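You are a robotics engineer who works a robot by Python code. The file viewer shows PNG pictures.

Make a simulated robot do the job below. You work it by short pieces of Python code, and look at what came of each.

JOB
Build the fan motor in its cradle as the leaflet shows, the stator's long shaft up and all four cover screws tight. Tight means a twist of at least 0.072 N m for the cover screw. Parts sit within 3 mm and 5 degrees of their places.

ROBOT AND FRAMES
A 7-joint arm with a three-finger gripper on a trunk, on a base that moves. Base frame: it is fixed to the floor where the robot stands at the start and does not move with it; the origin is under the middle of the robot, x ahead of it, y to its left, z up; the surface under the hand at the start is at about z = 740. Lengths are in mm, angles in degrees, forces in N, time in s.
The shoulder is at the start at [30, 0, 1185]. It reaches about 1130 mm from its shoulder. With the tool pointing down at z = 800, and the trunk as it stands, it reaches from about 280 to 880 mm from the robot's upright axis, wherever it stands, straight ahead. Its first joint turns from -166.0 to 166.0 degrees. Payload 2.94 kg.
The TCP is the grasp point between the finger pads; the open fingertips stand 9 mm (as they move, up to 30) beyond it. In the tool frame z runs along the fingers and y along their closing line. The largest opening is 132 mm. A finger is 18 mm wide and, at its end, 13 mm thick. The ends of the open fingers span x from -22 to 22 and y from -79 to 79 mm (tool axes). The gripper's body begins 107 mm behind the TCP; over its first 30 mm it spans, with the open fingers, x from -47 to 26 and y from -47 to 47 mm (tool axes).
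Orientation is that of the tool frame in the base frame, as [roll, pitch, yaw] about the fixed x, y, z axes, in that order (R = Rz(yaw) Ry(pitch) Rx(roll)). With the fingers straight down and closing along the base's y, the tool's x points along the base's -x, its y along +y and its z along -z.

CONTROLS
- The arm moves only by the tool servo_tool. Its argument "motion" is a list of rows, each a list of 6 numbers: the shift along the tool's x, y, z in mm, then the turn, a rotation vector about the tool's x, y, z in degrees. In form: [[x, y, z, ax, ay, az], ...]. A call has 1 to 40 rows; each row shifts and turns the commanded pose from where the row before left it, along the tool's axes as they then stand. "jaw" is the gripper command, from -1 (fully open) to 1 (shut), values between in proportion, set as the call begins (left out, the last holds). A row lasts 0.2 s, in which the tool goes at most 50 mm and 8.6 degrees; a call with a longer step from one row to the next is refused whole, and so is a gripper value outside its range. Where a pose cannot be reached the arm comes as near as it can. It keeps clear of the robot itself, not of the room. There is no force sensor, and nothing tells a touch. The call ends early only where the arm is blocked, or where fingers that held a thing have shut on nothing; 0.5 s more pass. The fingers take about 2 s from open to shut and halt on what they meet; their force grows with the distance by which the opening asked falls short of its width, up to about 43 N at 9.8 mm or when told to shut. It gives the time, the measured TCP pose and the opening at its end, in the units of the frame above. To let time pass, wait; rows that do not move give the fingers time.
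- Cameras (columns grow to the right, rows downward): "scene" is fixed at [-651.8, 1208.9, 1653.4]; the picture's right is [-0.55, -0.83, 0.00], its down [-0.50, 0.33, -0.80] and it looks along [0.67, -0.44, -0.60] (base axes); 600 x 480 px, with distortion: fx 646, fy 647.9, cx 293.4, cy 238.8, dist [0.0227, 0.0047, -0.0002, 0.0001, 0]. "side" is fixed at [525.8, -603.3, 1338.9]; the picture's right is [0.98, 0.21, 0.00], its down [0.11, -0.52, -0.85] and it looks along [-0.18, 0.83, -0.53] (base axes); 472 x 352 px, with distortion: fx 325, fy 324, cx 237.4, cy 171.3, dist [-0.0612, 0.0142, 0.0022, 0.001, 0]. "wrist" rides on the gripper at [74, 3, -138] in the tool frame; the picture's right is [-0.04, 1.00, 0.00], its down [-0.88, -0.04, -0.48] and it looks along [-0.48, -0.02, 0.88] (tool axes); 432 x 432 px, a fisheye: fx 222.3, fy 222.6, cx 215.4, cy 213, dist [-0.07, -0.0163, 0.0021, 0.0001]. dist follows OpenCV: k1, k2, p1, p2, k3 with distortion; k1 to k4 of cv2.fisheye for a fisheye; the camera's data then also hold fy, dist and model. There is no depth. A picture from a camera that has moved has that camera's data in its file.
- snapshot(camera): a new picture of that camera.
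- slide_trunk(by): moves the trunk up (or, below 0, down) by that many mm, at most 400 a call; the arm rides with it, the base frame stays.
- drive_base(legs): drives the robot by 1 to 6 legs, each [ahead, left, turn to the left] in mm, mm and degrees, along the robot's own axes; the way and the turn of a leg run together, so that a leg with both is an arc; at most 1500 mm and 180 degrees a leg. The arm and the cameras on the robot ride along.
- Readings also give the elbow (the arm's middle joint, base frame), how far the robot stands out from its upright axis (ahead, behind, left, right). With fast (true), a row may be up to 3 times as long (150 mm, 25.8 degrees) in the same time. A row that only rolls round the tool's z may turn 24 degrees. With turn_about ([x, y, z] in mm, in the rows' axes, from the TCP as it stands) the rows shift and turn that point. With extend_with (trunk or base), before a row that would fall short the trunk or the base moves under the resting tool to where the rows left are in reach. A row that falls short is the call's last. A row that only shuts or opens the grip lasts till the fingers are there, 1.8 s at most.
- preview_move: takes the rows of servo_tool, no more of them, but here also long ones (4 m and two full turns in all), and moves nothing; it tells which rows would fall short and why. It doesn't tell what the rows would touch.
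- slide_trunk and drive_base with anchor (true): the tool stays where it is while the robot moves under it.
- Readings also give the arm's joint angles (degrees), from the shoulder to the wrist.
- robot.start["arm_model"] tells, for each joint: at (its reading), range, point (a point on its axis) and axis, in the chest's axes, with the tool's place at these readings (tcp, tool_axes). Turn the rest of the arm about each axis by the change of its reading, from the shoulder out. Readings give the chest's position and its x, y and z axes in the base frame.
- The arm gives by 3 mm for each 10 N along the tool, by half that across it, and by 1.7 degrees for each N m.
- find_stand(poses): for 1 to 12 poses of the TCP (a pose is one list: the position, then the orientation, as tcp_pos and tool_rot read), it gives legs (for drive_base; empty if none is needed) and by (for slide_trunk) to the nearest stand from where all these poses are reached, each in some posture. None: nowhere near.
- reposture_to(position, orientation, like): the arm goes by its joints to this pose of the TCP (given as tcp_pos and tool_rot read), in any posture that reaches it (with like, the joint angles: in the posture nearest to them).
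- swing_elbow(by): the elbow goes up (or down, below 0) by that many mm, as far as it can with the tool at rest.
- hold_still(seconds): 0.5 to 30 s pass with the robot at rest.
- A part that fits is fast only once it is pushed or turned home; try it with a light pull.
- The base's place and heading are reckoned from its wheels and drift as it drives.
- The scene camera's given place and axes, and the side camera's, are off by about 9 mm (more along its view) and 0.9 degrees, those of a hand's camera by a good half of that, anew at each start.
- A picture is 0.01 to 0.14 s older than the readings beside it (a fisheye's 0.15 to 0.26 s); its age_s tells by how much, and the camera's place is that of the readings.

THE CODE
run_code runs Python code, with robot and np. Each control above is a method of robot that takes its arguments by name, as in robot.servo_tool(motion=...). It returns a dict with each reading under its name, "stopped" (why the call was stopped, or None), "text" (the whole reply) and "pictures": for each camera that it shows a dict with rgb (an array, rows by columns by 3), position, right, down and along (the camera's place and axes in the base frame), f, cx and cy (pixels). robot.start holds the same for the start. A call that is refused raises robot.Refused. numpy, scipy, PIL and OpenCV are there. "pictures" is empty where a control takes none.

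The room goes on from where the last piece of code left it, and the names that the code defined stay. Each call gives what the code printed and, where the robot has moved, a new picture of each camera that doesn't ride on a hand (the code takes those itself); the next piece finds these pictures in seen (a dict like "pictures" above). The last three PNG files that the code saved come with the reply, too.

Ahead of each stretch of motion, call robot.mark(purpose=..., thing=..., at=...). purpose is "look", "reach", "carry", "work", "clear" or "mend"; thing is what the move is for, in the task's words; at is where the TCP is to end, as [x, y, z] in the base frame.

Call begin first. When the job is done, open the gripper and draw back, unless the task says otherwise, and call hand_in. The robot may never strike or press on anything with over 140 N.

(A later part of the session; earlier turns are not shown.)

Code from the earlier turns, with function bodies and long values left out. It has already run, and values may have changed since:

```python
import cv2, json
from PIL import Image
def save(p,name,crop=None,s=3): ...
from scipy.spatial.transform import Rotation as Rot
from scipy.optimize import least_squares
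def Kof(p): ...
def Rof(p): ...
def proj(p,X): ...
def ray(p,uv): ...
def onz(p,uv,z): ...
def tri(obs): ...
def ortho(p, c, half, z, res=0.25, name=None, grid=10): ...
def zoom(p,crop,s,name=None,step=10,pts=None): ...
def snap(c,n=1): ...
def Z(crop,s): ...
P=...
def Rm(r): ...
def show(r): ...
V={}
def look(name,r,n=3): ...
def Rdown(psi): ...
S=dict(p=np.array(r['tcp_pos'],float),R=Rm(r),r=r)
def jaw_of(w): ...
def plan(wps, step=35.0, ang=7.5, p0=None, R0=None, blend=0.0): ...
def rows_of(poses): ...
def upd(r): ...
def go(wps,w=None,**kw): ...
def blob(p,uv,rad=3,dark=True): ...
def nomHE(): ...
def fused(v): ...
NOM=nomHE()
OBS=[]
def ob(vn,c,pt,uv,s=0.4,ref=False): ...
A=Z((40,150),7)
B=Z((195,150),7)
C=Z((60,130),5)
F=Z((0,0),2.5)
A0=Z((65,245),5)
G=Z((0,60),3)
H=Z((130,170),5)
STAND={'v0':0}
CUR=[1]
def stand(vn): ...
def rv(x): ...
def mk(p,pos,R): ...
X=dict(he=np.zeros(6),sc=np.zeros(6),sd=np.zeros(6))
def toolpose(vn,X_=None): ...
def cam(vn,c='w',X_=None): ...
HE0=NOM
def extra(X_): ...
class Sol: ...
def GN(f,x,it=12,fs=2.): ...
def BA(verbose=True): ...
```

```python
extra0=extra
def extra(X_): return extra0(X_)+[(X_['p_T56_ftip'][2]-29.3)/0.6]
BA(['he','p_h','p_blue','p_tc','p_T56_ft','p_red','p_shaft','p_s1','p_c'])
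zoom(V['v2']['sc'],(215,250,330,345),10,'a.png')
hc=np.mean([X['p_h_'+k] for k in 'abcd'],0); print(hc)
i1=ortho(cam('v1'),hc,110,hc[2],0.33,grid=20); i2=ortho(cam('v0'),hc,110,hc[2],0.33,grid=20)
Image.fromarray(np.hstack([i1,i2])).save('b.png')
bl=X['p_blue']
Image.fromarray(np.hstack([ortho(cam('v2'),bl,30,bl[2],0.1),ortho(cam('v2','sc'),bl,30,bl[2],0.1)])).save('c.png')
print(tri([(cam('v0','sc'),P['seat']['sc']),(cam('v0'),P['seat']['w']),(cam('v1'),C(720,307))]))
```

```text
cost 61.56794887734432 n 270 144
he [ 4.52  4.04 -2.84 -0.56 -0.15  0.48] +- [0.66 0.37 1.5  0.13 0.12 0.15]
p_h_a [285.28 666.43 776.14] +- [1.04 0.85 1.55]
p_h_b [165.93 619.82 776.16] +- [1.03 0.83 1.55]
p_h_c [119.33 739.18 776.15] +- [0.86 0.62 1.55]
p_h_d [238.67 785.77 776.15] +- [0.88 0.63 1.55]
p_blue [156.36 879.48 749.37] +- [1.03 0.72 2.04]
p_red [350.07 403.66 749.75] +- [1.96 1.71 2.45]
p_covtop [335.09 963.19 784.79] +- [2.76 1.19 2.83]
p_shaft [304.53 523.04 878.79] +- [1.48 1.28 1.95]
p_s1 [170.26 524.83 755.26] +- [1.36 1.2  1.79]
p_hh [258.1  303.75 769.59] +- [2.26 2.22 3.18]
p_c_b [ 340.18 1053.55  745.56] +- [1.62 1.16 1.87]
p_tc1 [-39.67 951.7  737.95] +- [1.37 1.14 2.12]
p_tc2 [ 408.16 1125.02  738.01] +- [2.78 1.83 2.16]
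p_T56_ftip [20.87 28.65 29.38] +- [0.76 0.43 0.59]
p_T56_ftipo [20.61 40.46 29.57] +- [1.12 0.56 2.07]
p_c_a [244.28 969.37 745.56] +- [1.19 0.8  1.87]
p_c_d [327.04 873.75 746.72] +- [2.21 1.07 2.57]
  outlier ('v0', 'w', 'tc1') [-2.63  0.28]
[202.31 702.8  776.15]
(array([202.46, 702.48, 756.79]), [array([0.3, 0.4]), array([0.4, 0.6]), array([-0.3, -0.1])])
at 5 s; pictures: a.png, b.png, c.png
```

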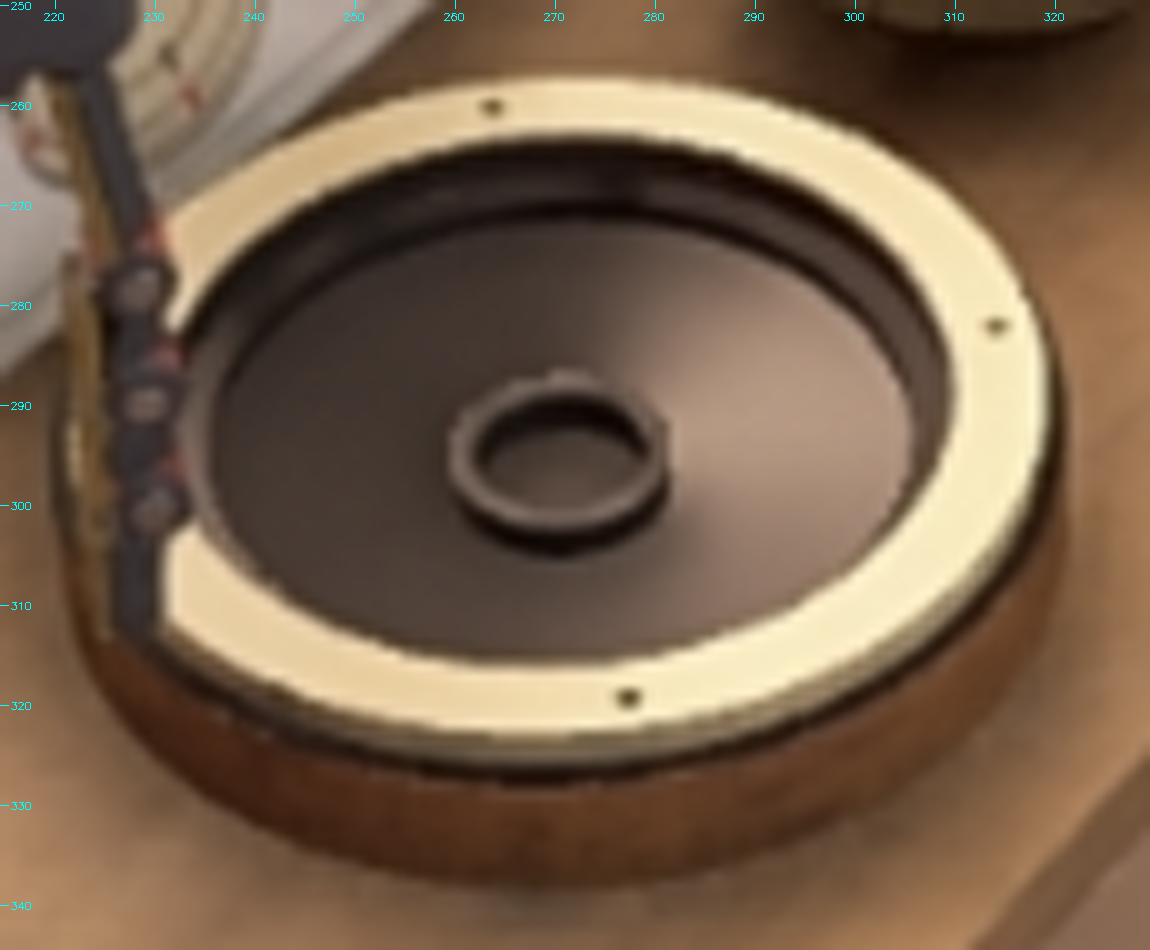

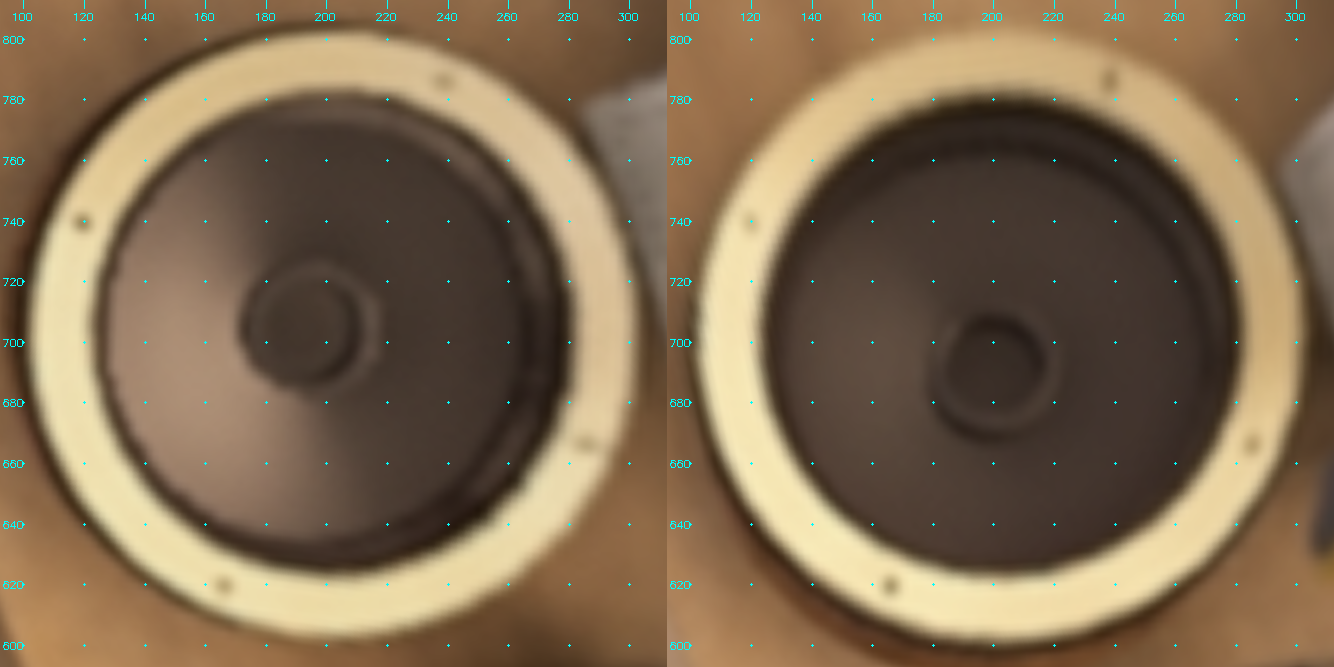

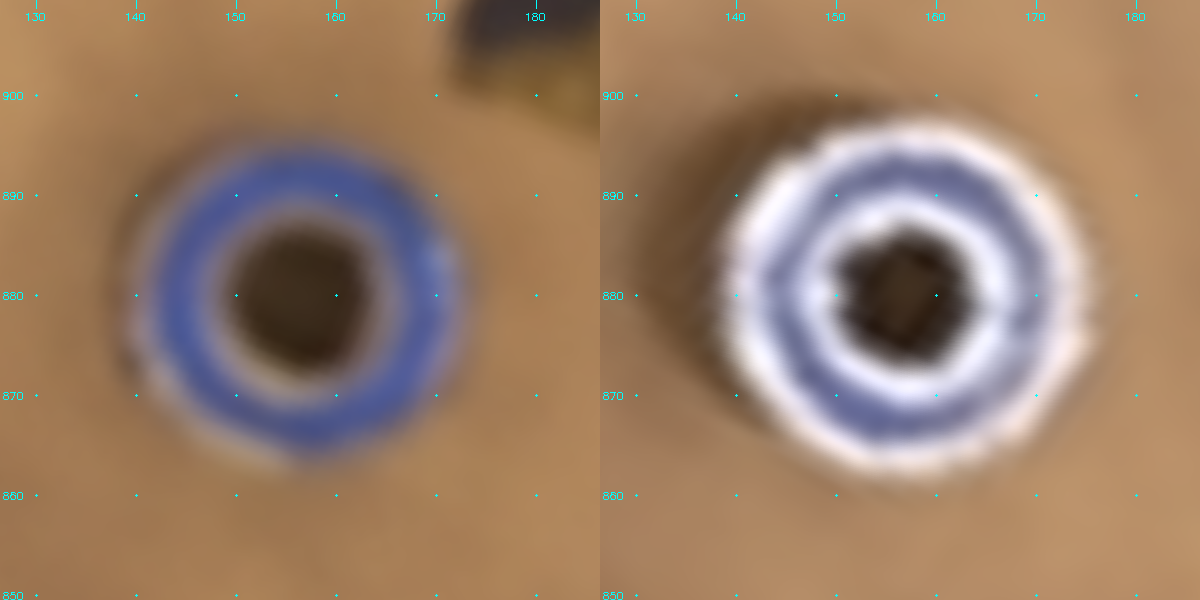

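```python
def sync(vn):
    stand(vn); S['p'],S['R']=toolpose(vn); return S['p'],S['R']
def lk(vn,n=3):
    v=look(vn,S['r'],n); sync(vn); print(vn,'fused',S['p'],Rot.from_matrix(S['R']).as_euler('xyz',degrees=True)); return v
sync('v2')
r=go([([156.3,879.6,800],Rdown(160),30),([156.3,879.6,773.5],None,14)])
v=lk('v3')
zoom(v['w'],(130,130,300,300),6,'a.png')
zoom(v['sc'],(170,310,250,370),10,'b.png')
ortho(cam('v3'),bl,40,bl[2],0.1,'c.png');
```

```text
t 7.7 pos [156.9, 880.5, 774.7] rot [180.0, -0.1, 159.8] w 56.0 q [-67.3, 43.8, 28.9, 74.7, 0.1, 32.3, 87.6] stopped None
 rows 5 err [0.6 0.9 1.2] rot err [ 0.03  0.09 -0.2 ]
v3 fused [157.32 879.98 774.3 ] [180.    -0.13 159.85]
at 8 s; pictures: scene, side, a.png, b.png, c.png
```

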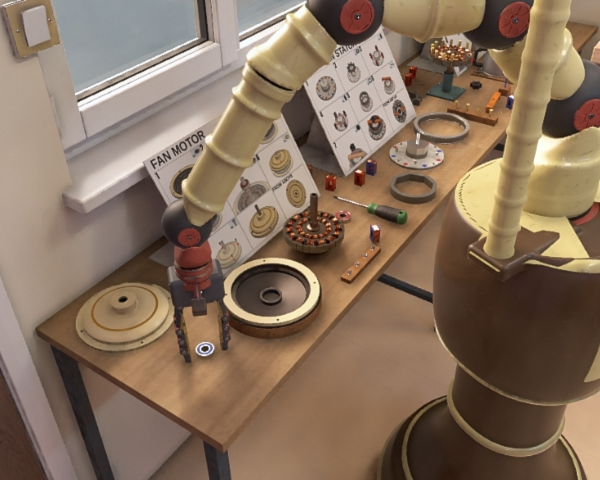

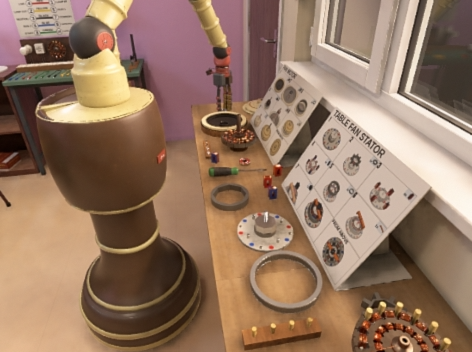

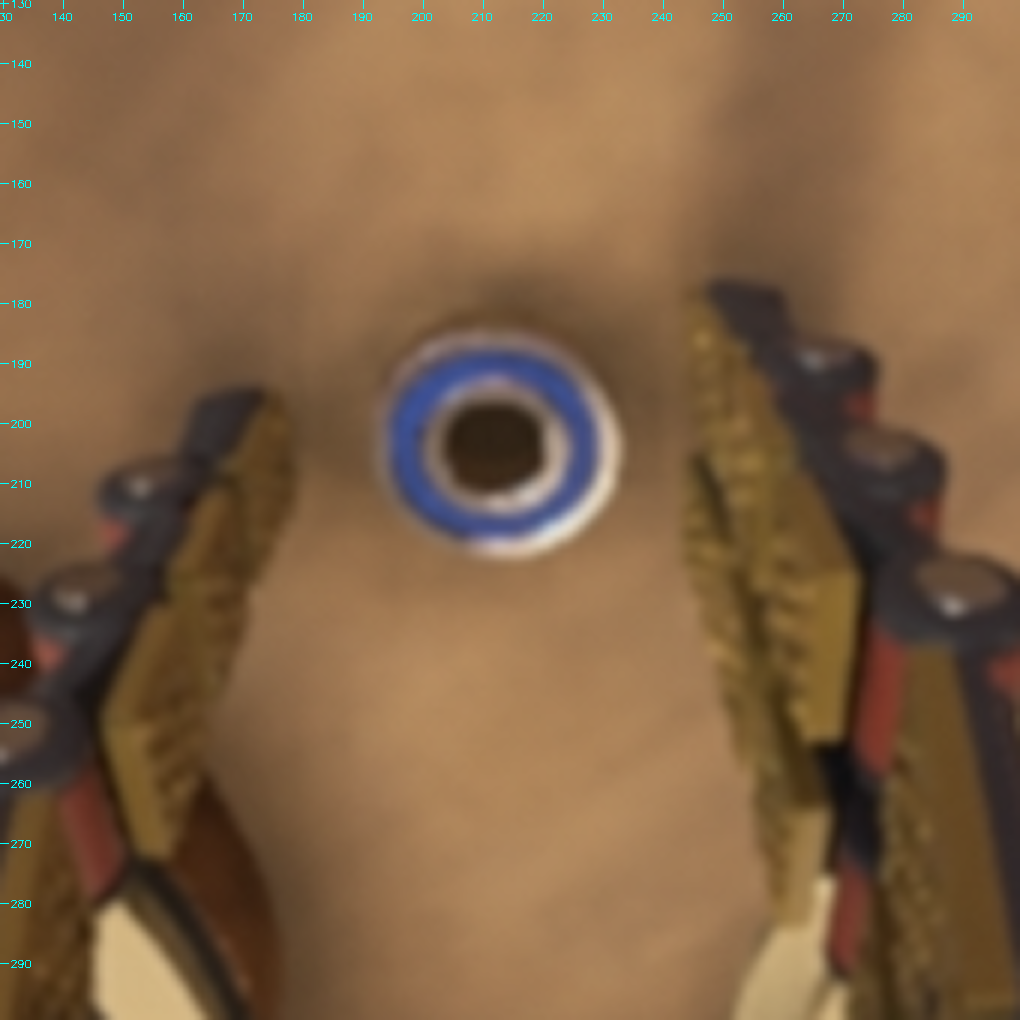

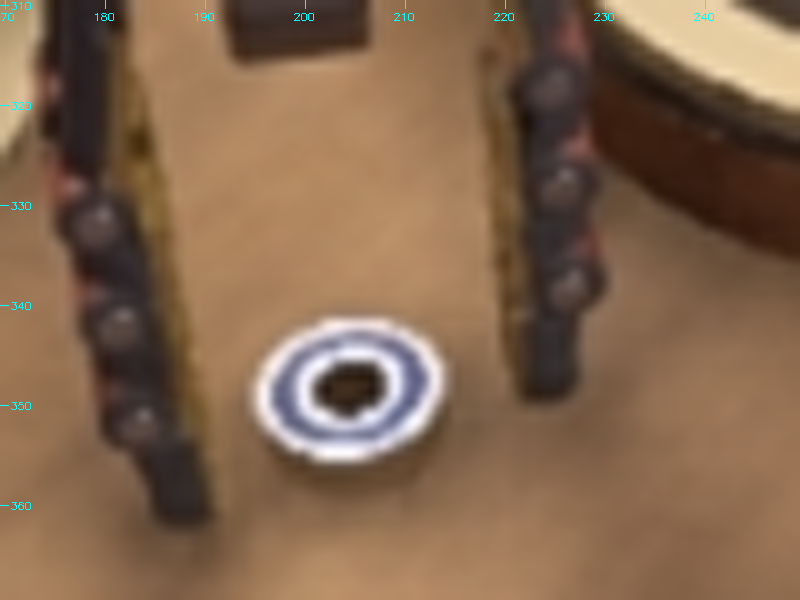

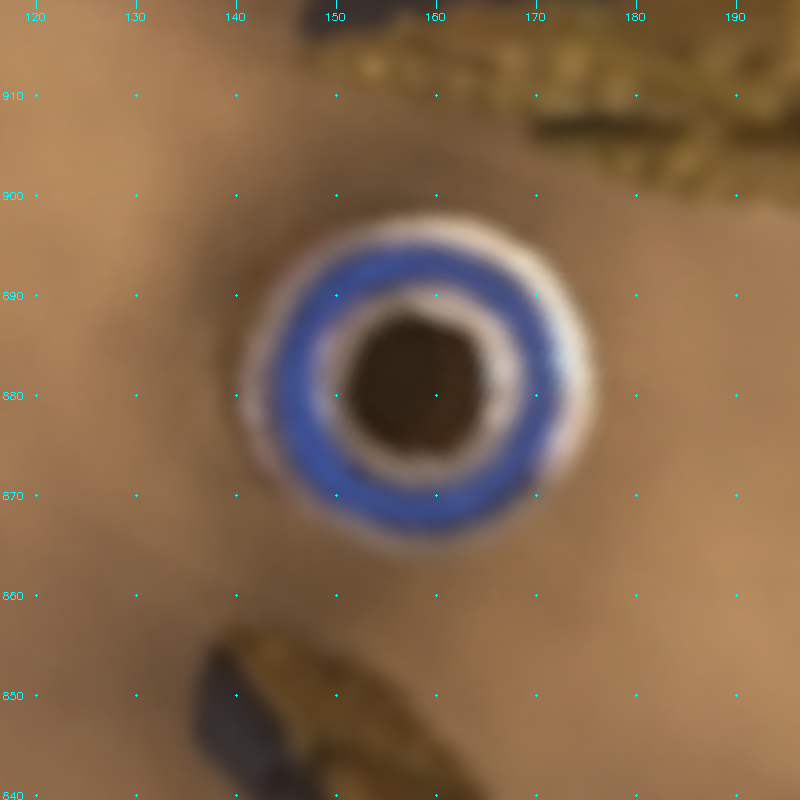

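```python
def auto(vn,pts,c='w',s=0.2,rad=3,mind=12):
    cc=cam(vn,c); g=cv2.GaussianBlur(cc['rgb'].astype(float).mean(2),(0,0),0.8); g=cv2.GaussianBlur(g,(0,0),2.0)-g
    for pt in pts:
        uv=proj(cc,X['p_'+pt])[0]; u,v_=np.round(uv).astype(int); sub=g[v_-3:v_+4,u-3:u+4]
        j,i=np.unravel_index(sub.argmax(),sub.shape); q=blob(cc,np.array([u+i-3.,v_+j-3.]),rad)
        print(vn,pt,uv,q-uv,round(sub.max(),1)); ob(vn,c,pt,q,s)
A=Z((130,130),6);B=Z((170,310),10)
ob('v3','w','blue',A(495,445),0.3); ob('v3','sc','blue',B(350,390),0.2)
for k,uv in dict(T56_f1=B(95,223),T56_f2=B(119,327),T56_f3=B(140,424),T56_t1=B(549,88),T56_t2=B(561,188),T56_t3=B(569,289),T56_ftip=B(216,521),T56_ftipo=B(158,528)).items(): ob('v3','sc',k,uv,0.3)
cc=cam('v3'); zoom(cc,(0,0,432,432),2.5,'a.png',20,proj(cc,[X['p_'+k] for k in ['h_a','h_b','h_c','h_d','c_a','c_b','c_d','tc1','tc2','lf2','covtop']]))
auto('v3',['h_c','h_d','c_a'])
BA(['he','p_h','p_blue','p_tc','p_T56_ft','d_'])
p,R=toolpose('v3'); print(R.T@(X['p_blue']-p))
```

```text
v3 h_c [ 61.5  234.29] [1.95 0.94] 56.3
v3 h_d [158.42 309.8 ] [2.13 0.21] 41.0
v3 c_a [322.01 243.92] [0.7  0.26] 35.4
cost 82.07834331829504 n 302 150
he [ 4.99  3.99 -4.06 -0.43 -0.18  0.37] +- [0.6  0.35 1.28 0.11 0.11 0.14]
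d_v0 [-0.    0.03 -0.05 -0.02 -0.01 -0.  ] +- [0.4  0.4  0.38 0.07 0.08 0.08]
d_v2 [ 0.79  0.47 -0.34  0.05  0.    0.06] +- [0.33 0.31 0.32 0.06 0.07 0.06]
d_v1 [-0.08 -0.05  0.2  -0.02 -0.    0.01] +- [0.37 0.37 0.38 0.07 0.07 0.07]
p_h_a [286.7  666.19 776.49] +- [0.89 0.74 1.29]
p_h_b [166.84 619.61 776.5 ] +- [0.93 0.69 1.29]
p_h_c [120.26 739.46 776.49] +- [0.73 0.52 1.28]
p_h_d [240.11 786.04 776.5 ] +- [0.72 0.54 1.28]
p_blue [157.71 880.44 749.35] +- [0.77 0.49 1.48]
p_hh [258.85 302.7  769.96] +- [2.19 1.97 3.01]
p_tc1 [-39.04 952.7  738.01] +- [1.22 1.04 1.92]
p_tc2 [ 411.37 1126.37  738.09] +- [2.62 1.64 1.96]
p_T56_ftip [20.66 29.11 29.42] +- [0.76 0.37 0.59]
p_T56_ftipo [20.42 40.49 29.01] +- [1.08 0.43 1.72]
d_v3 [-0.65 -0.44  0.19 -0.    0.   -0.04] +- [0.35 0.33 0.34 0.07 0.07 0.07]
  outlier ('v0', 'w', 'tc1') [-2.66  0.19]
[-0.72  1.2  25.13]
at 8 s; pictures: a.png
```

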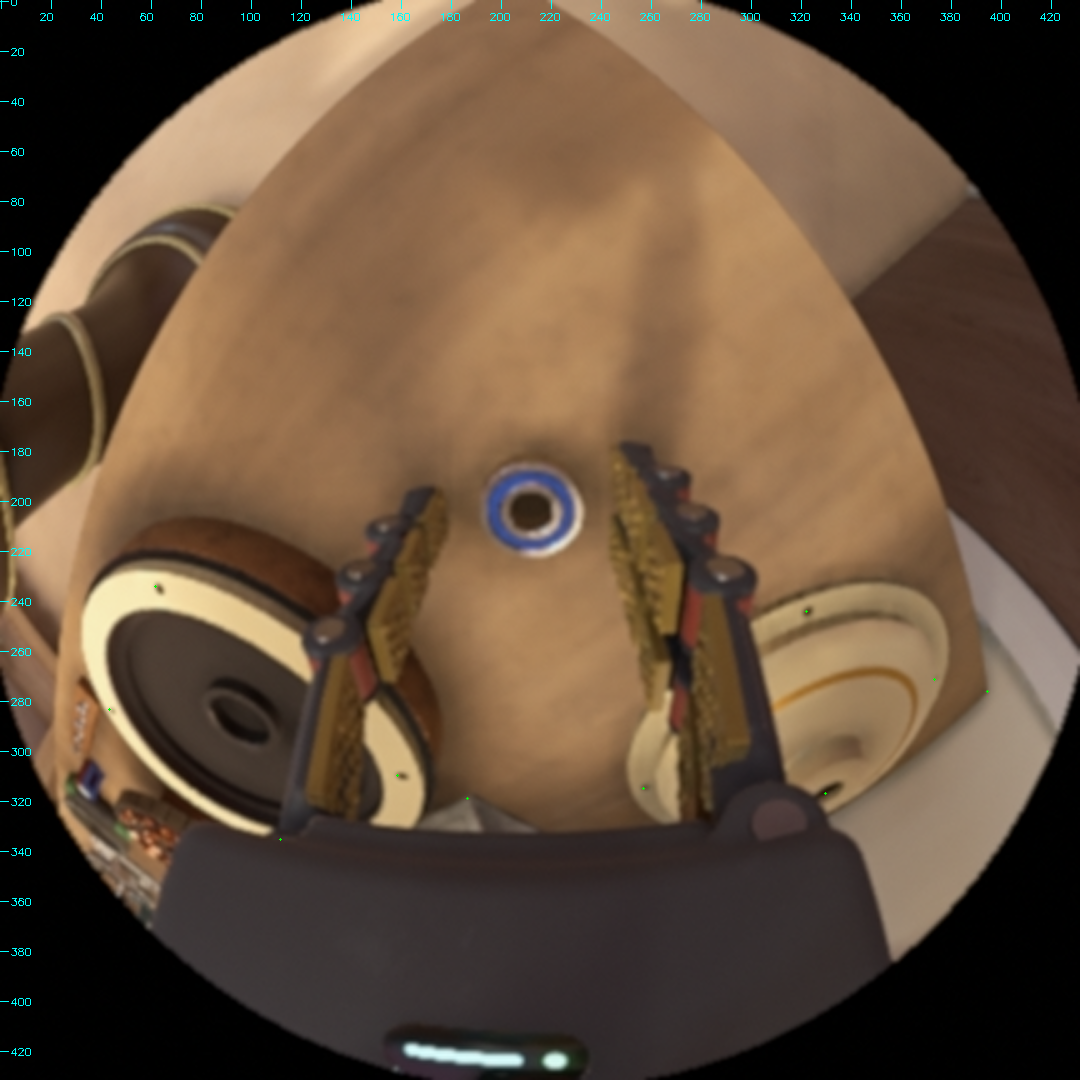

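```python
def grip(w,wps=None,n=1):
    rows=(plan(wps)[0] if wps else [])+[[0]*6]*n
    r=robot.servo_tool(motion=rows,jaw=jaw_of(w)); upd(r); return r
sync('v3')
r=grip(27,[([157.6,880.4,772.8],Rdown(160))],n=2)
v=lk('v4')
zoom(v['w'],(130,130,300,300),6,'a.png')
zoom(v['sc'],(170,310,250,370),10,'b.png');
```

```text
t 8.6 pos [157.4, 880.2, 771.9] rot [-179.7, 0.4, 160.4] w 34.5 q [-67.5, 44.1, 28.8, 74.4, -0.7, 32.5, 88.0] stopped None
v4 fused [157.27 880.23 772.52] [-179.78    0.33  160.42]
at 9 s; pictures: scene, side, a.png, b.png
```

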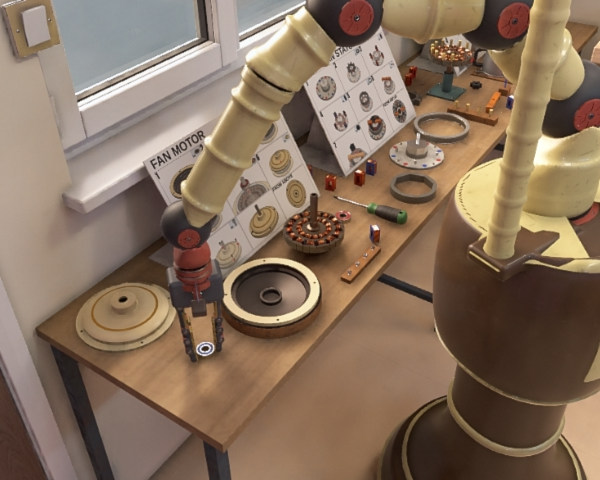

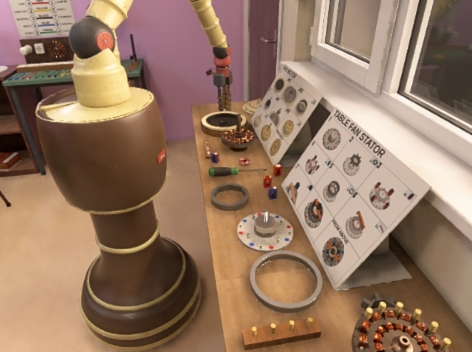

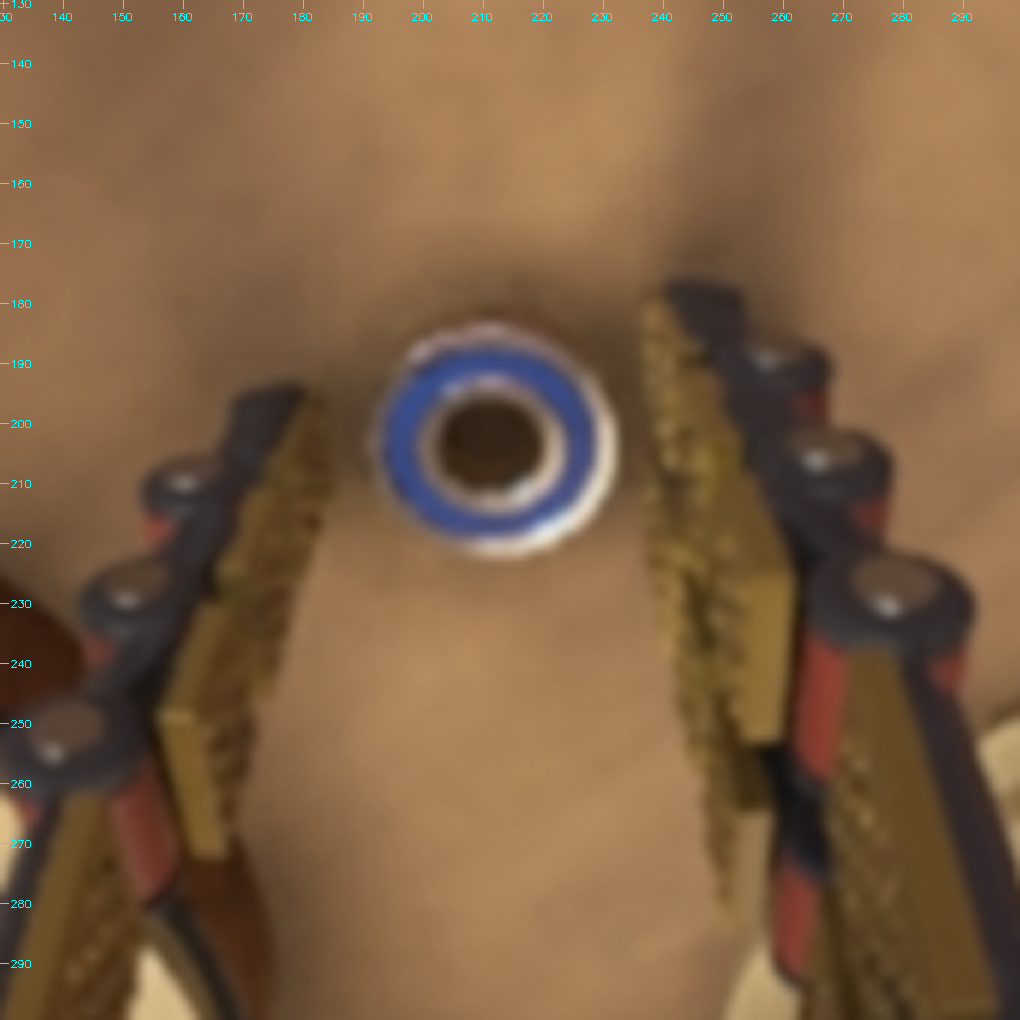

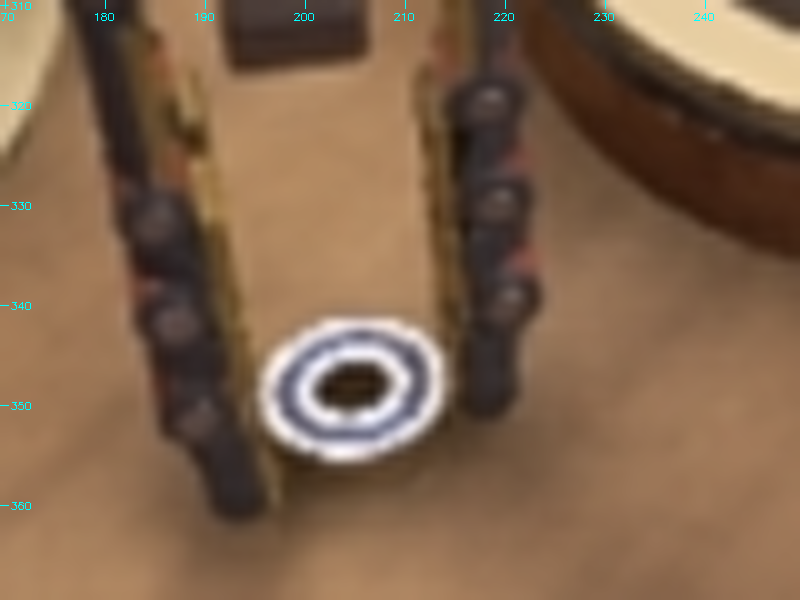

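```python
import time
w=snap('wrist'); print(w['age_s'],w['position'],V['v4']['w']['position'])
zoom(w,(130,130,300,300),4,'c.png')
hc=np.mean([X['p_h_'+k] for k in 'abcd'],0); print(hc)
robot.mark(purpose='carry',thing='blue bearing',at=[hc[0],hc[1],788])
r=go([([157.5,880,790],Rdown(160),18),([160,868,840],None,25),([hc[0]-4,hc[1]+15,840],None,35),([hc[0],hc[1],800],None,16)],blend=1)
time.sleep(0.4)
v=lk('v5')
zoom(v['w'],(70,70,360,340),4,'a.png')
zoom(v['sc'],(230,260,310,320),10,'b.png');
```

```text
0.206 [ 87.8 908.6 910.5] [ 87.8 908.6 910.5]
[203.48 702.82 776.49]
t 11.5 pos [204.1, 703.1, 800.0] rot [-179.7, -0.1, 159.9] w 34.5 q [-54.8, 26.9, 37.6, 94.7, 0.2, 20.7, 75.0] stopped None
 rows 12 err [0.62 0.28 0.  ] rot err [-0.25  0.2  -0.1 ]
v5 fused [204.21 703.1  799.4 ] [-179.83   -0.13  159.92]
at 12 s; pictures: scene, side, c.png, a.png, b.png
```

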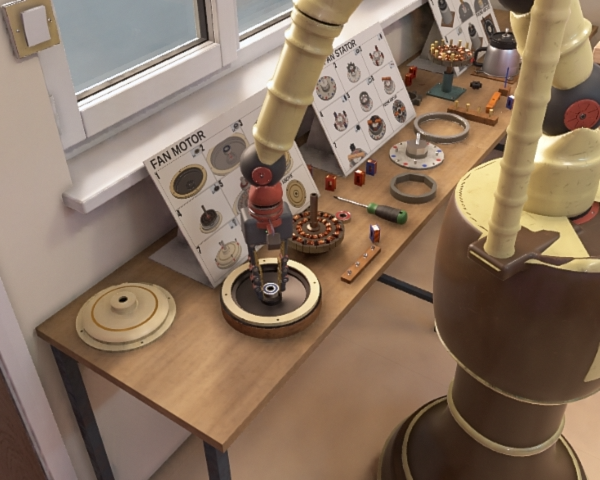

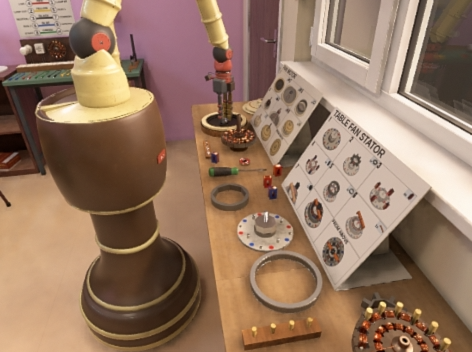

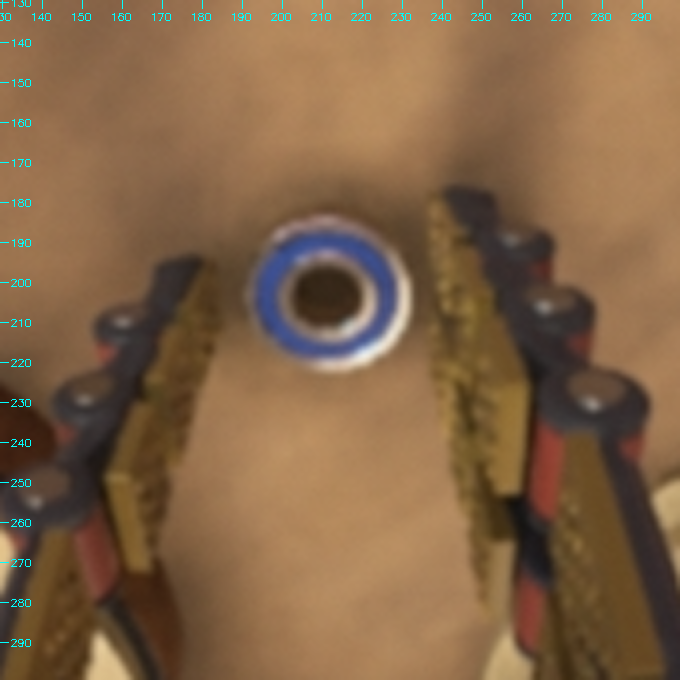

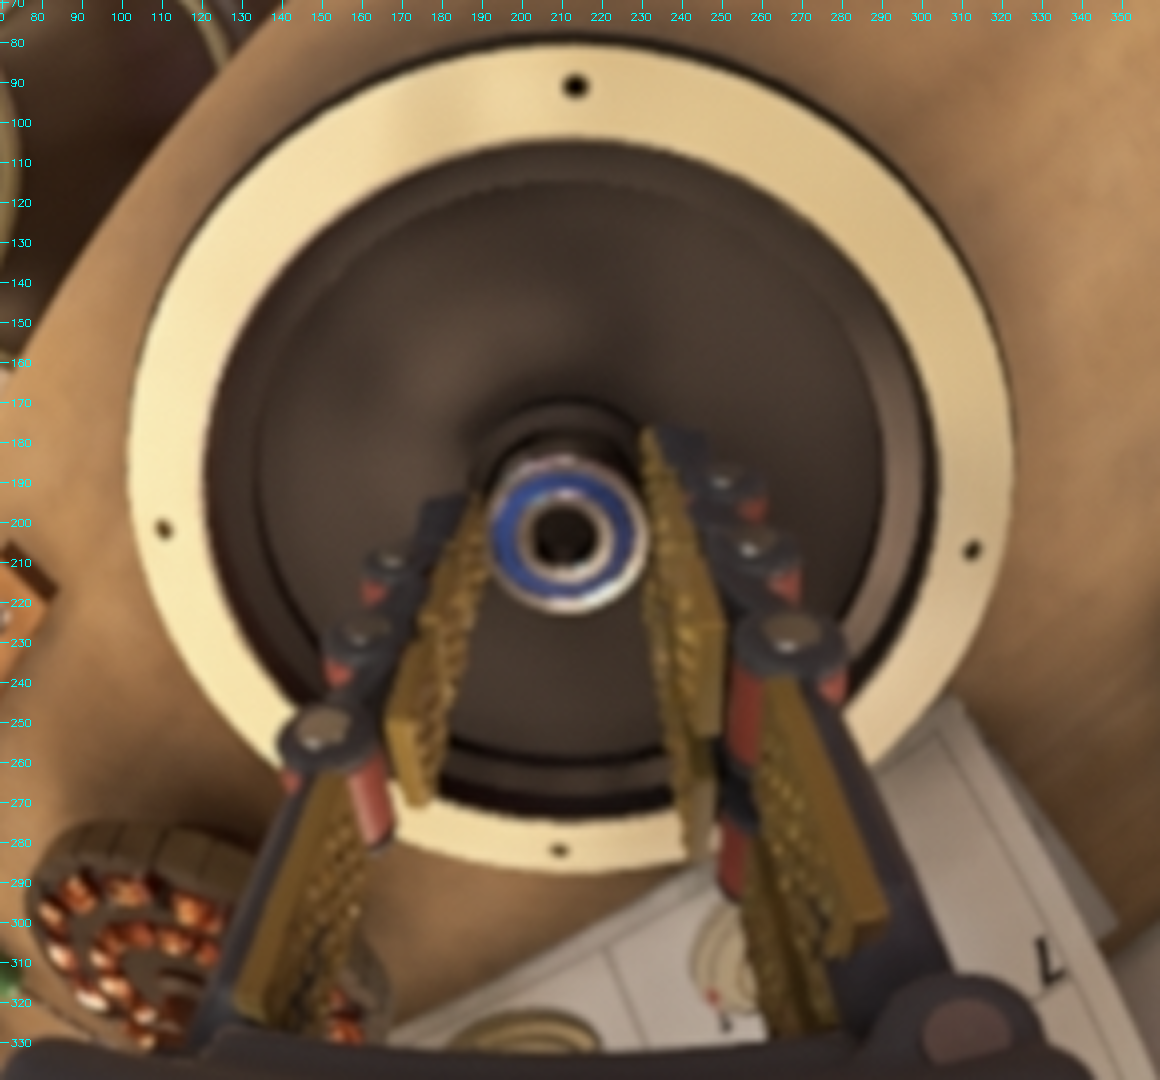

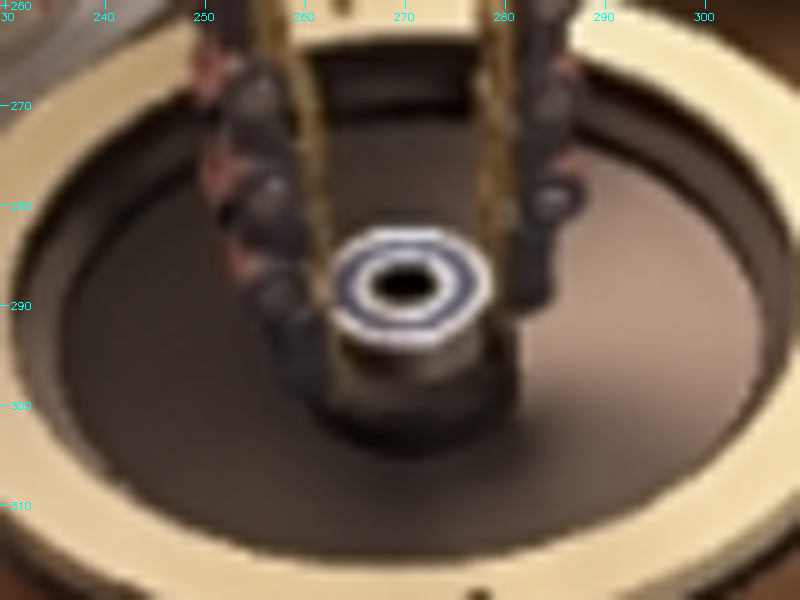

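```python
auto('v5',['h_a','h_b','h_d']); auto('v5',['h_c'],rad=6)
def cfit(cc,c,r0,chan,sign,span=2.5,ang=None,fixr=False,R=np.eye(3),n=90,ret=False):
    # edge circle fit in the plane through c with axes R; sign>0: brighter outside
    I=cc['rgb'].astype(np.float32)@np.array(chan,np.float32); c=np.array(c,float)
    a=np.radians(np.linspace(0,360,n,endpoint=False) if ang is None else np.array(ang,float))
    for it in range(3):
        rs=r0+np.linspace(-span,span,61); d=np.c_[np.cos(a),np.sin(a),0*a]
        Pp=c+(d[:,None,:]*rs[None,:,None])@R.T; uv=proj(cc,Pp.reshape(-1,3)).reshape(len(a),-1,2)
        from scipy.ndimage import map_coordinates
        pr=map_coordinates(I,[uv[...,1],uv[...,0]],order=3); g=sign*np.gradient(pr,axis=1)
        k=g.argmax(1); ok=(k>1)&(k<59)&(g.max(1)>0.25*np.median(g.max(1))); e=d[ok,:2]*rs[k[ok],None]
        s=least_squares(lambda x:np.r_[np.linalg.norm(e-x[:2],axis=1)-(r0 if fixr else x[2]),1e-3*(x[2]-r0)],[0.01,0.01,r0],loss='cauchy',f_scale=0.3)
        pts=c+np.c_[e,0*e[:,0]]@R.T
        c=c+R@np.r_[s.x[:2],0]; r0=r0 if fixr else s.x[2]
    if ret: return c,r0,proj(cc,pts[np.abs(s.fun[:-1])<1.2])
    return c,round(r0,2),round(float(np.median(np.abs(s.fun))),2),int(ok.sum())
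GREY=[.33,.33,.33]; BLUE=[-1,0,1]; RED=[1,-1,0]
p,R=toolpose('v5'); b0=p+R@[0,0,23.5]
for c in ('w','sc'):
    f=cfit(cam('v5',c),b0,7.5,GREY,1); print(f); ob('v5',c,'Tb5',proj(cam('v5',c),f[0])[0],0.2)
BA(['he','p_h','p_blue','p_tc','p_T56_ft','p_Tb','d_'])
hc=np.mean([X['p_h_'+k] for k in 'abcd'],0); p,R=toolpose('v5'); b0=p+R@X['p_Tb5']; cc=cam('v5')
print('hc',hc,'bearing',b0,'tcp',p)
print('inner',cfit(cc,hc,79,GREY,1),'outer',cfit(cc,hc,100,GREY,-1))
print('blue now',cfit(cc,b0,15,BLUE,-1),cfit(cc,b0,10,BLUE,1),cfit(cc,b0,7.5,GREY,1))
print('blue v3',cfit(cam('v3'),X['p_blue'],15,BLUE,-1),cfit(cam('v3'),X['p_blue'],10,BLUE,1),cfit(cam('v3'),X['p_blue'],7.5,GREY,1))
print(tri([(cam('v0','sc'),P['seat']['sc']),(cam('v0'),P['seat']['w']),(cam('v3'),F(243,716))]))
ortho(cc,hc,40,757,0.1,'a.png');
```

```text
v5 h_a [208.68 282.03] [0.84 0.15] 51.5
v5 h_b [109.82 201.77] [0.7  0.19] 66.1
v5 h_d [311.88 207.17] [0.69 0.21] 58.1
v5 h_c [212.69  90.98] [0.77 0.14] 72.7
(array([204.21, 703.12, 775.9 ]), np.float64(7.06), 0.16, 90)
(array([204.72, 702.74, 775.9 ]), np.float64(6.83), 0.09, 90)
cost 85.92449792788514 n 320 159
he [ 4.92  3.92 -3.87 -0.41 -0.21  0.45] +- [0.57 0.31 1.26 0.09 0.09 0.12]
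d_v0 [ 0.    0.03 -0.05 -0.01 -0.01 -0.  ] +- [0.4  0.4  0.38 0.07 0.08 0.08]
d_v2 [ 0.83  0.56 -0.38  0.05  0.01  0.07] +- [0.32 0.3  0.31 0.06 0.07 0.06]
d_v1 [-0.01  0.05  0.18 -0.01 -0.01  0.02] +- [0.35 0.35 0.37 0.07 0.07 0.07]
p_h_a [287.05 666.71 776.57] +- [0.69 0.53 1.26]
p_h_b [167.38 619.93 776.56] +- [0.69 0.51 1.26]
p_h_c [120.61 739.6  776.56] +- [0.6  0.41 1.26]
p_h_d [240.27 786.37 776.59] +- [0.61 0.42 1.26]
p_blue [157.81 880.5  749.41] +- [0.74 0.47 1.46]
p_hh [259.73 303.32 770.08] +- [1.93 1.8  2.96]
p_tc1 [-38.89 952.42 738.01] +- [1.19 0.98 1.9 ]
p_tc2 [ 410.97 1126.6   738.09] +- [2.58 1.57 1.94]
p_T56_ftip [20.62 29.07 29.41] +- [0.76 0.37 0.59]
p_T56_ftipo [20.38 40.44 29.02] +- [1.08 0.43 1.72]
d_v3 [-0.6  -0.37  0.22 -0.01  0.   -0.03] +- [0.33 0.31 0.31 0.07 0.07 0.06]
d_v5 [-0.11 -0.2   0.01 -0.02  0.01 -0.02] +- [0.32 0.32 0.3  0.07 0.08 0.06]
p_Tb5 [ 0.36  0.21 22.47] +- [0.78 0.26 1.61]
  outlier ('v0', 'w', 'tc1') [-2.66  0.18]
hc [203.83 703.15 776.57] bearing [203.76 703.17 776.94] tcp [204.1  702.9  799.41]
inner (array([203.8 , 703.84, 776.57]), np.float64(80.06), 0.25, 76) outer (array([203.86, 703.23, 776.57]), np.float64(99.22), 0.09, 78)
blue now (array([203.72, 702.88, 776.94]), np.float64(14.28), 0.15, 90) (array([203.92, 703.12, 776.94]), np.float64(10.46), 0.16, 90) (array([203.72, 703.11, 776.94]), np.float64(7.01), 0.17, 90)
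blue v3 (array([158.21, 880.16, 749.41]), np.float64(14.48), 0.09, 90) (array([158.37, 880.39, 749.41]), np.float64(10.54), 0.08, 90) (array([158.19, 880.3 , 749.41]), np.float64(7.11), 0.09, 90)
(array([204.3 , 702.99, 755.66]), [array([0.2, 0.9]), array([0.2, 0.6]), array([-0.6,  0.5])])
at 12 s; pictures: a.png
```

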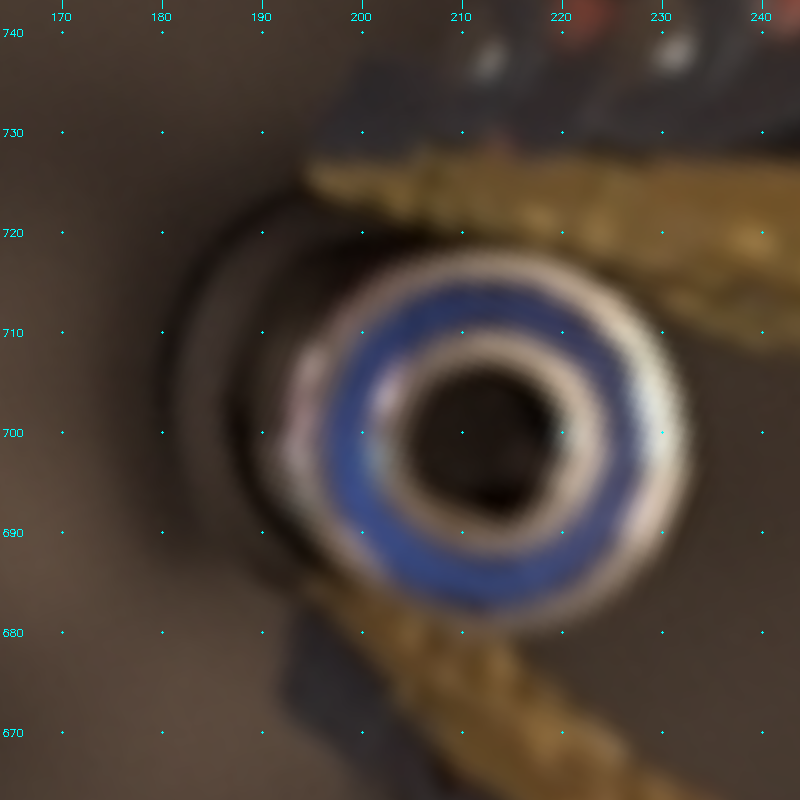

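```python
sync('v5'); p=S['p'].copy()
r=go([(p+[0,0,-6],None,6),(p+[0,0,-12.6],None,3)])
v=lk('v6')
auto('v6',['h_a','h_b','h_d']); auto('v6',['h_c'],rad=6)
def locate(vn):
    # refine only this view's pose on known points
    oo=[o for o in OBS if o[0]==vn and o[1]=='w' and 'p_'+o[2] in X and o[2][0]!='T']
    pts=np.array([X['p_'+o[2]] for o in oo]); uv=np.array([o[3] for o in oo]); sg=np.array([o[4] for o in oo])[:,None]
    def f(d):
        X_=dict(X); X_['d_'+vn]=d
        return np.r_[((proj(cam(vn,'w',X_),pts)-uv)/sg).ravel(),d/[.5,.5,.5,.08,.08,.08]]
    s=GN(f,np.zeros(6)); X['d_'+vn]=s.x; sync(vn); print(vn,'d',s.x,'cost',round(s.cost,1),'pose',S['p'])
locate('v6'); p,R=toolpose('v6'); b0=p+R@X['p_Tb5']; print(b0)
for c in('w','sc'): print(cfit(cam('v6',c),b0,7.5,GREY,1))
zoom(v['w'],(150,140,280,260),7,'a.png')
zoom(v['sc'],(230,260,310,320),10,'b.png');
```

```text
t 12.6 pos [203.4, 703.8, 790.6] rot [180.0, 0.0, 159.9] w 34.5 q [-54.8, 28.0, 38.0, 93.9, 0.4, 19.9, 74.9] stopped None
 rows 4 err [-0.7   0.9   3.79] rot err [ 0.14 -0.19 -0.  ]
v6 fused [203.39 703.4  790.36] [-179.99   -0.07  159.9 ]
v6 h_a [208.95 288.77] [-0.1  -1.07] 56.9
v6 h_b [106.25 207.46] [ 0.34 -1.32] 77.2
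v6 h_d [315.72 212.72] [-0.21 -1.31] 54.2
v6 h_c [212.98  91.35] [-0.01 -0.8 ] 70.0
v6 d [ 0.67 -0.25  0.93 -0.01  0.01  0.01] cost 6.5 pose [204.06 703.14 791.29]
[203.76 703.46 768.82]
(array([203.36, 703.36, 768.82]), np.float64(7.18), 0.17, 90)
(array([201.87, 704.7 , 768.82]), np.float64(6.86), 0.4, 90)
at 13 s; pictures: scene, side, a.png, b.png
```

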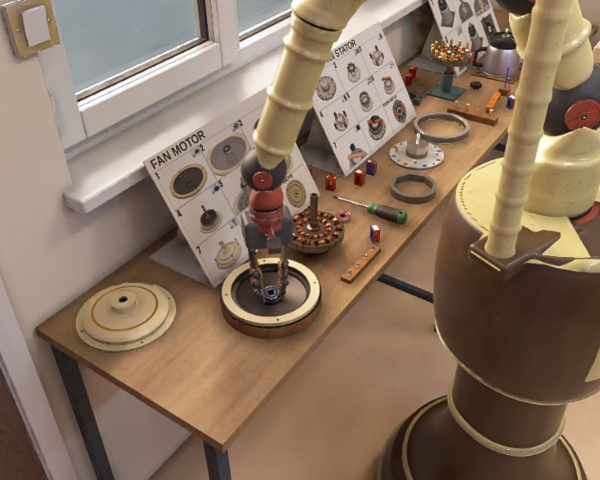

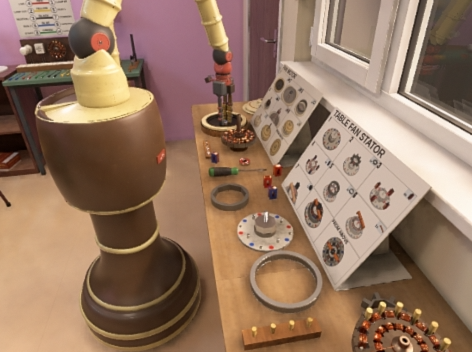

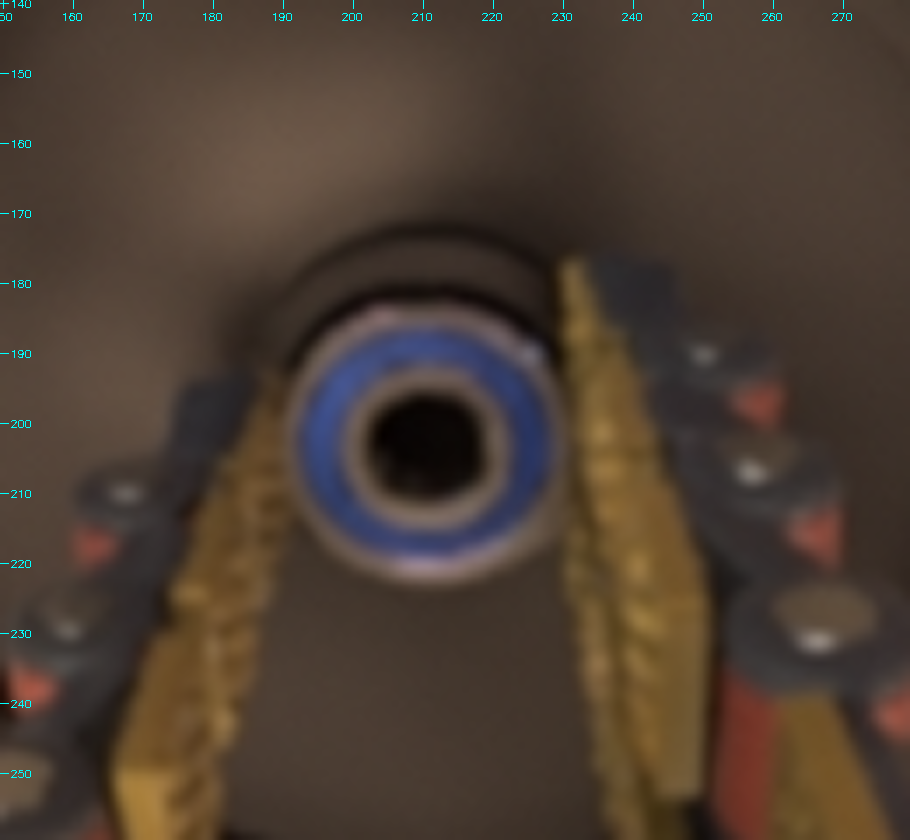

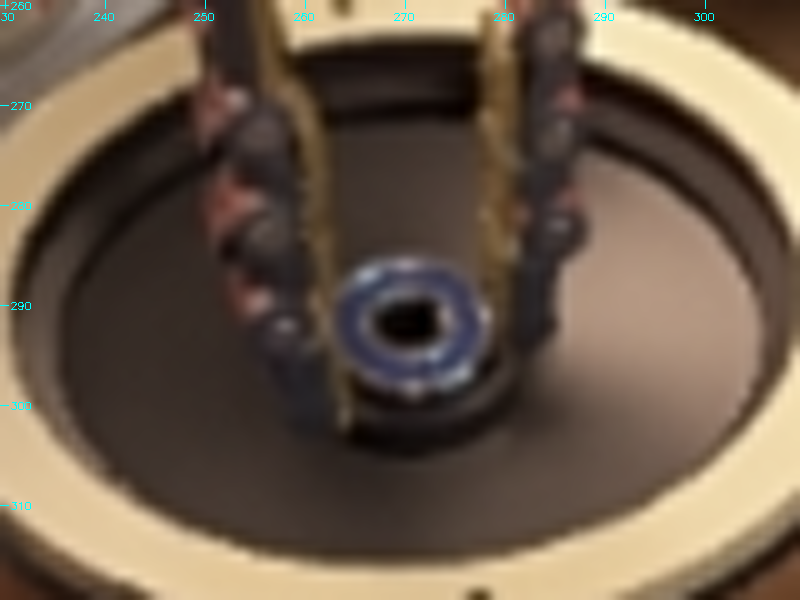

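```python
def fit3(views,c,rings,R0=np.eye(3),fixn=False,it=2,prior_r=None):
    # rings: list of (r,chan,sign,span[,ang]); joint 3D fit of centre, normal, radii
    c=np.array(c,float); R=R0.copy(); rs=[q[0] for q in rings]
    for _ in range(it):
        E=[]
        for cc in views:
            for k,q in enumerate(rings):
                uv=cfit(cc,c,rs[k],q[1],q[2],q[3],ang=q[4] if len(q)>4 else None,R=R,ret=True)[2]
                E.append((np.array(cc['position']),ray(cc,uv),k))
        def f(x):
            n=rv([x[3],x[4],0])@R[:,2]; out=[]
            for o,d,k in E:
                t=((x[:3]-o)@n)/(d@n); out.append(np.linalg.norm(o+d*t[:,None]-x[:3],axis=1)-x[5+k])
            out.append(x[3:5]*(100 if fixn else 1e-3))
            if prior_r is not None: out.append((x[5:]-prior_r)*100)
            return np.concatenate(out)
        s=GN(f,np.r_[c,0,0,rs],fs=0.3); c=s.x[:3]; R=rv([s.x[3],s.x[4],0])@R; rs=list(s.x[5:])
    print('c',c,'tilt(deg to +x,+y)',np.degrees(R[:2,2]),'r',np.array(rs),'res',np.median(np.abs(s.fun)).round(2))
    return c,R,rs
for vn,c0 in (('v3',X['p_blue']),('v5',[203.8,703.1,777]),('v6',[203,703.5,768])):
    fit3([cam(vn),cam(vn,'sc')],c0,[(14.4,BLUE,-1,2),(10.5,BLUE,1,2)])
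ims=[]
for vn in('v5','v6'):
    cc=dict(cam(vn)); cc['rgb']=np.clip(cc['rgb'].astype(float)*2.5,0,255).astype(np.uint8); ims.append(ortho(cc,hc,32,756.5,0.1))
Image.fromarray(np.hstack(ims)).save('a.png')
ims=[]
for vn,c in(('v0','sc'),('v3','w')):
    cc=dict(cam(vn,c)); cc['rgb']=np.clip(cc['rgb'].astype(float)*2,0,255).astype(np.uint8); ims.append(ortho(cc,hc,32,756.5,0.1))
Image.fromarray(np.hstack(ims)).save('b.png')
```

```text
c [157.66 880.5  750.57] tilt(deg to +x,+y) [-12.1    3.92] r [14.33  9.74] res 0.56
c [204.13 702.99 776.41] tilt(deg to +x,+y) [-2.81  2.02] r [14.44  9.94] res 0.42
c [204.3  702.87 766.38] tilt(deg to +x,+y) [-11.74   3.04] r [14.7  9.8] res 0.49
at 13 s; pictures: a.png, b.png
```

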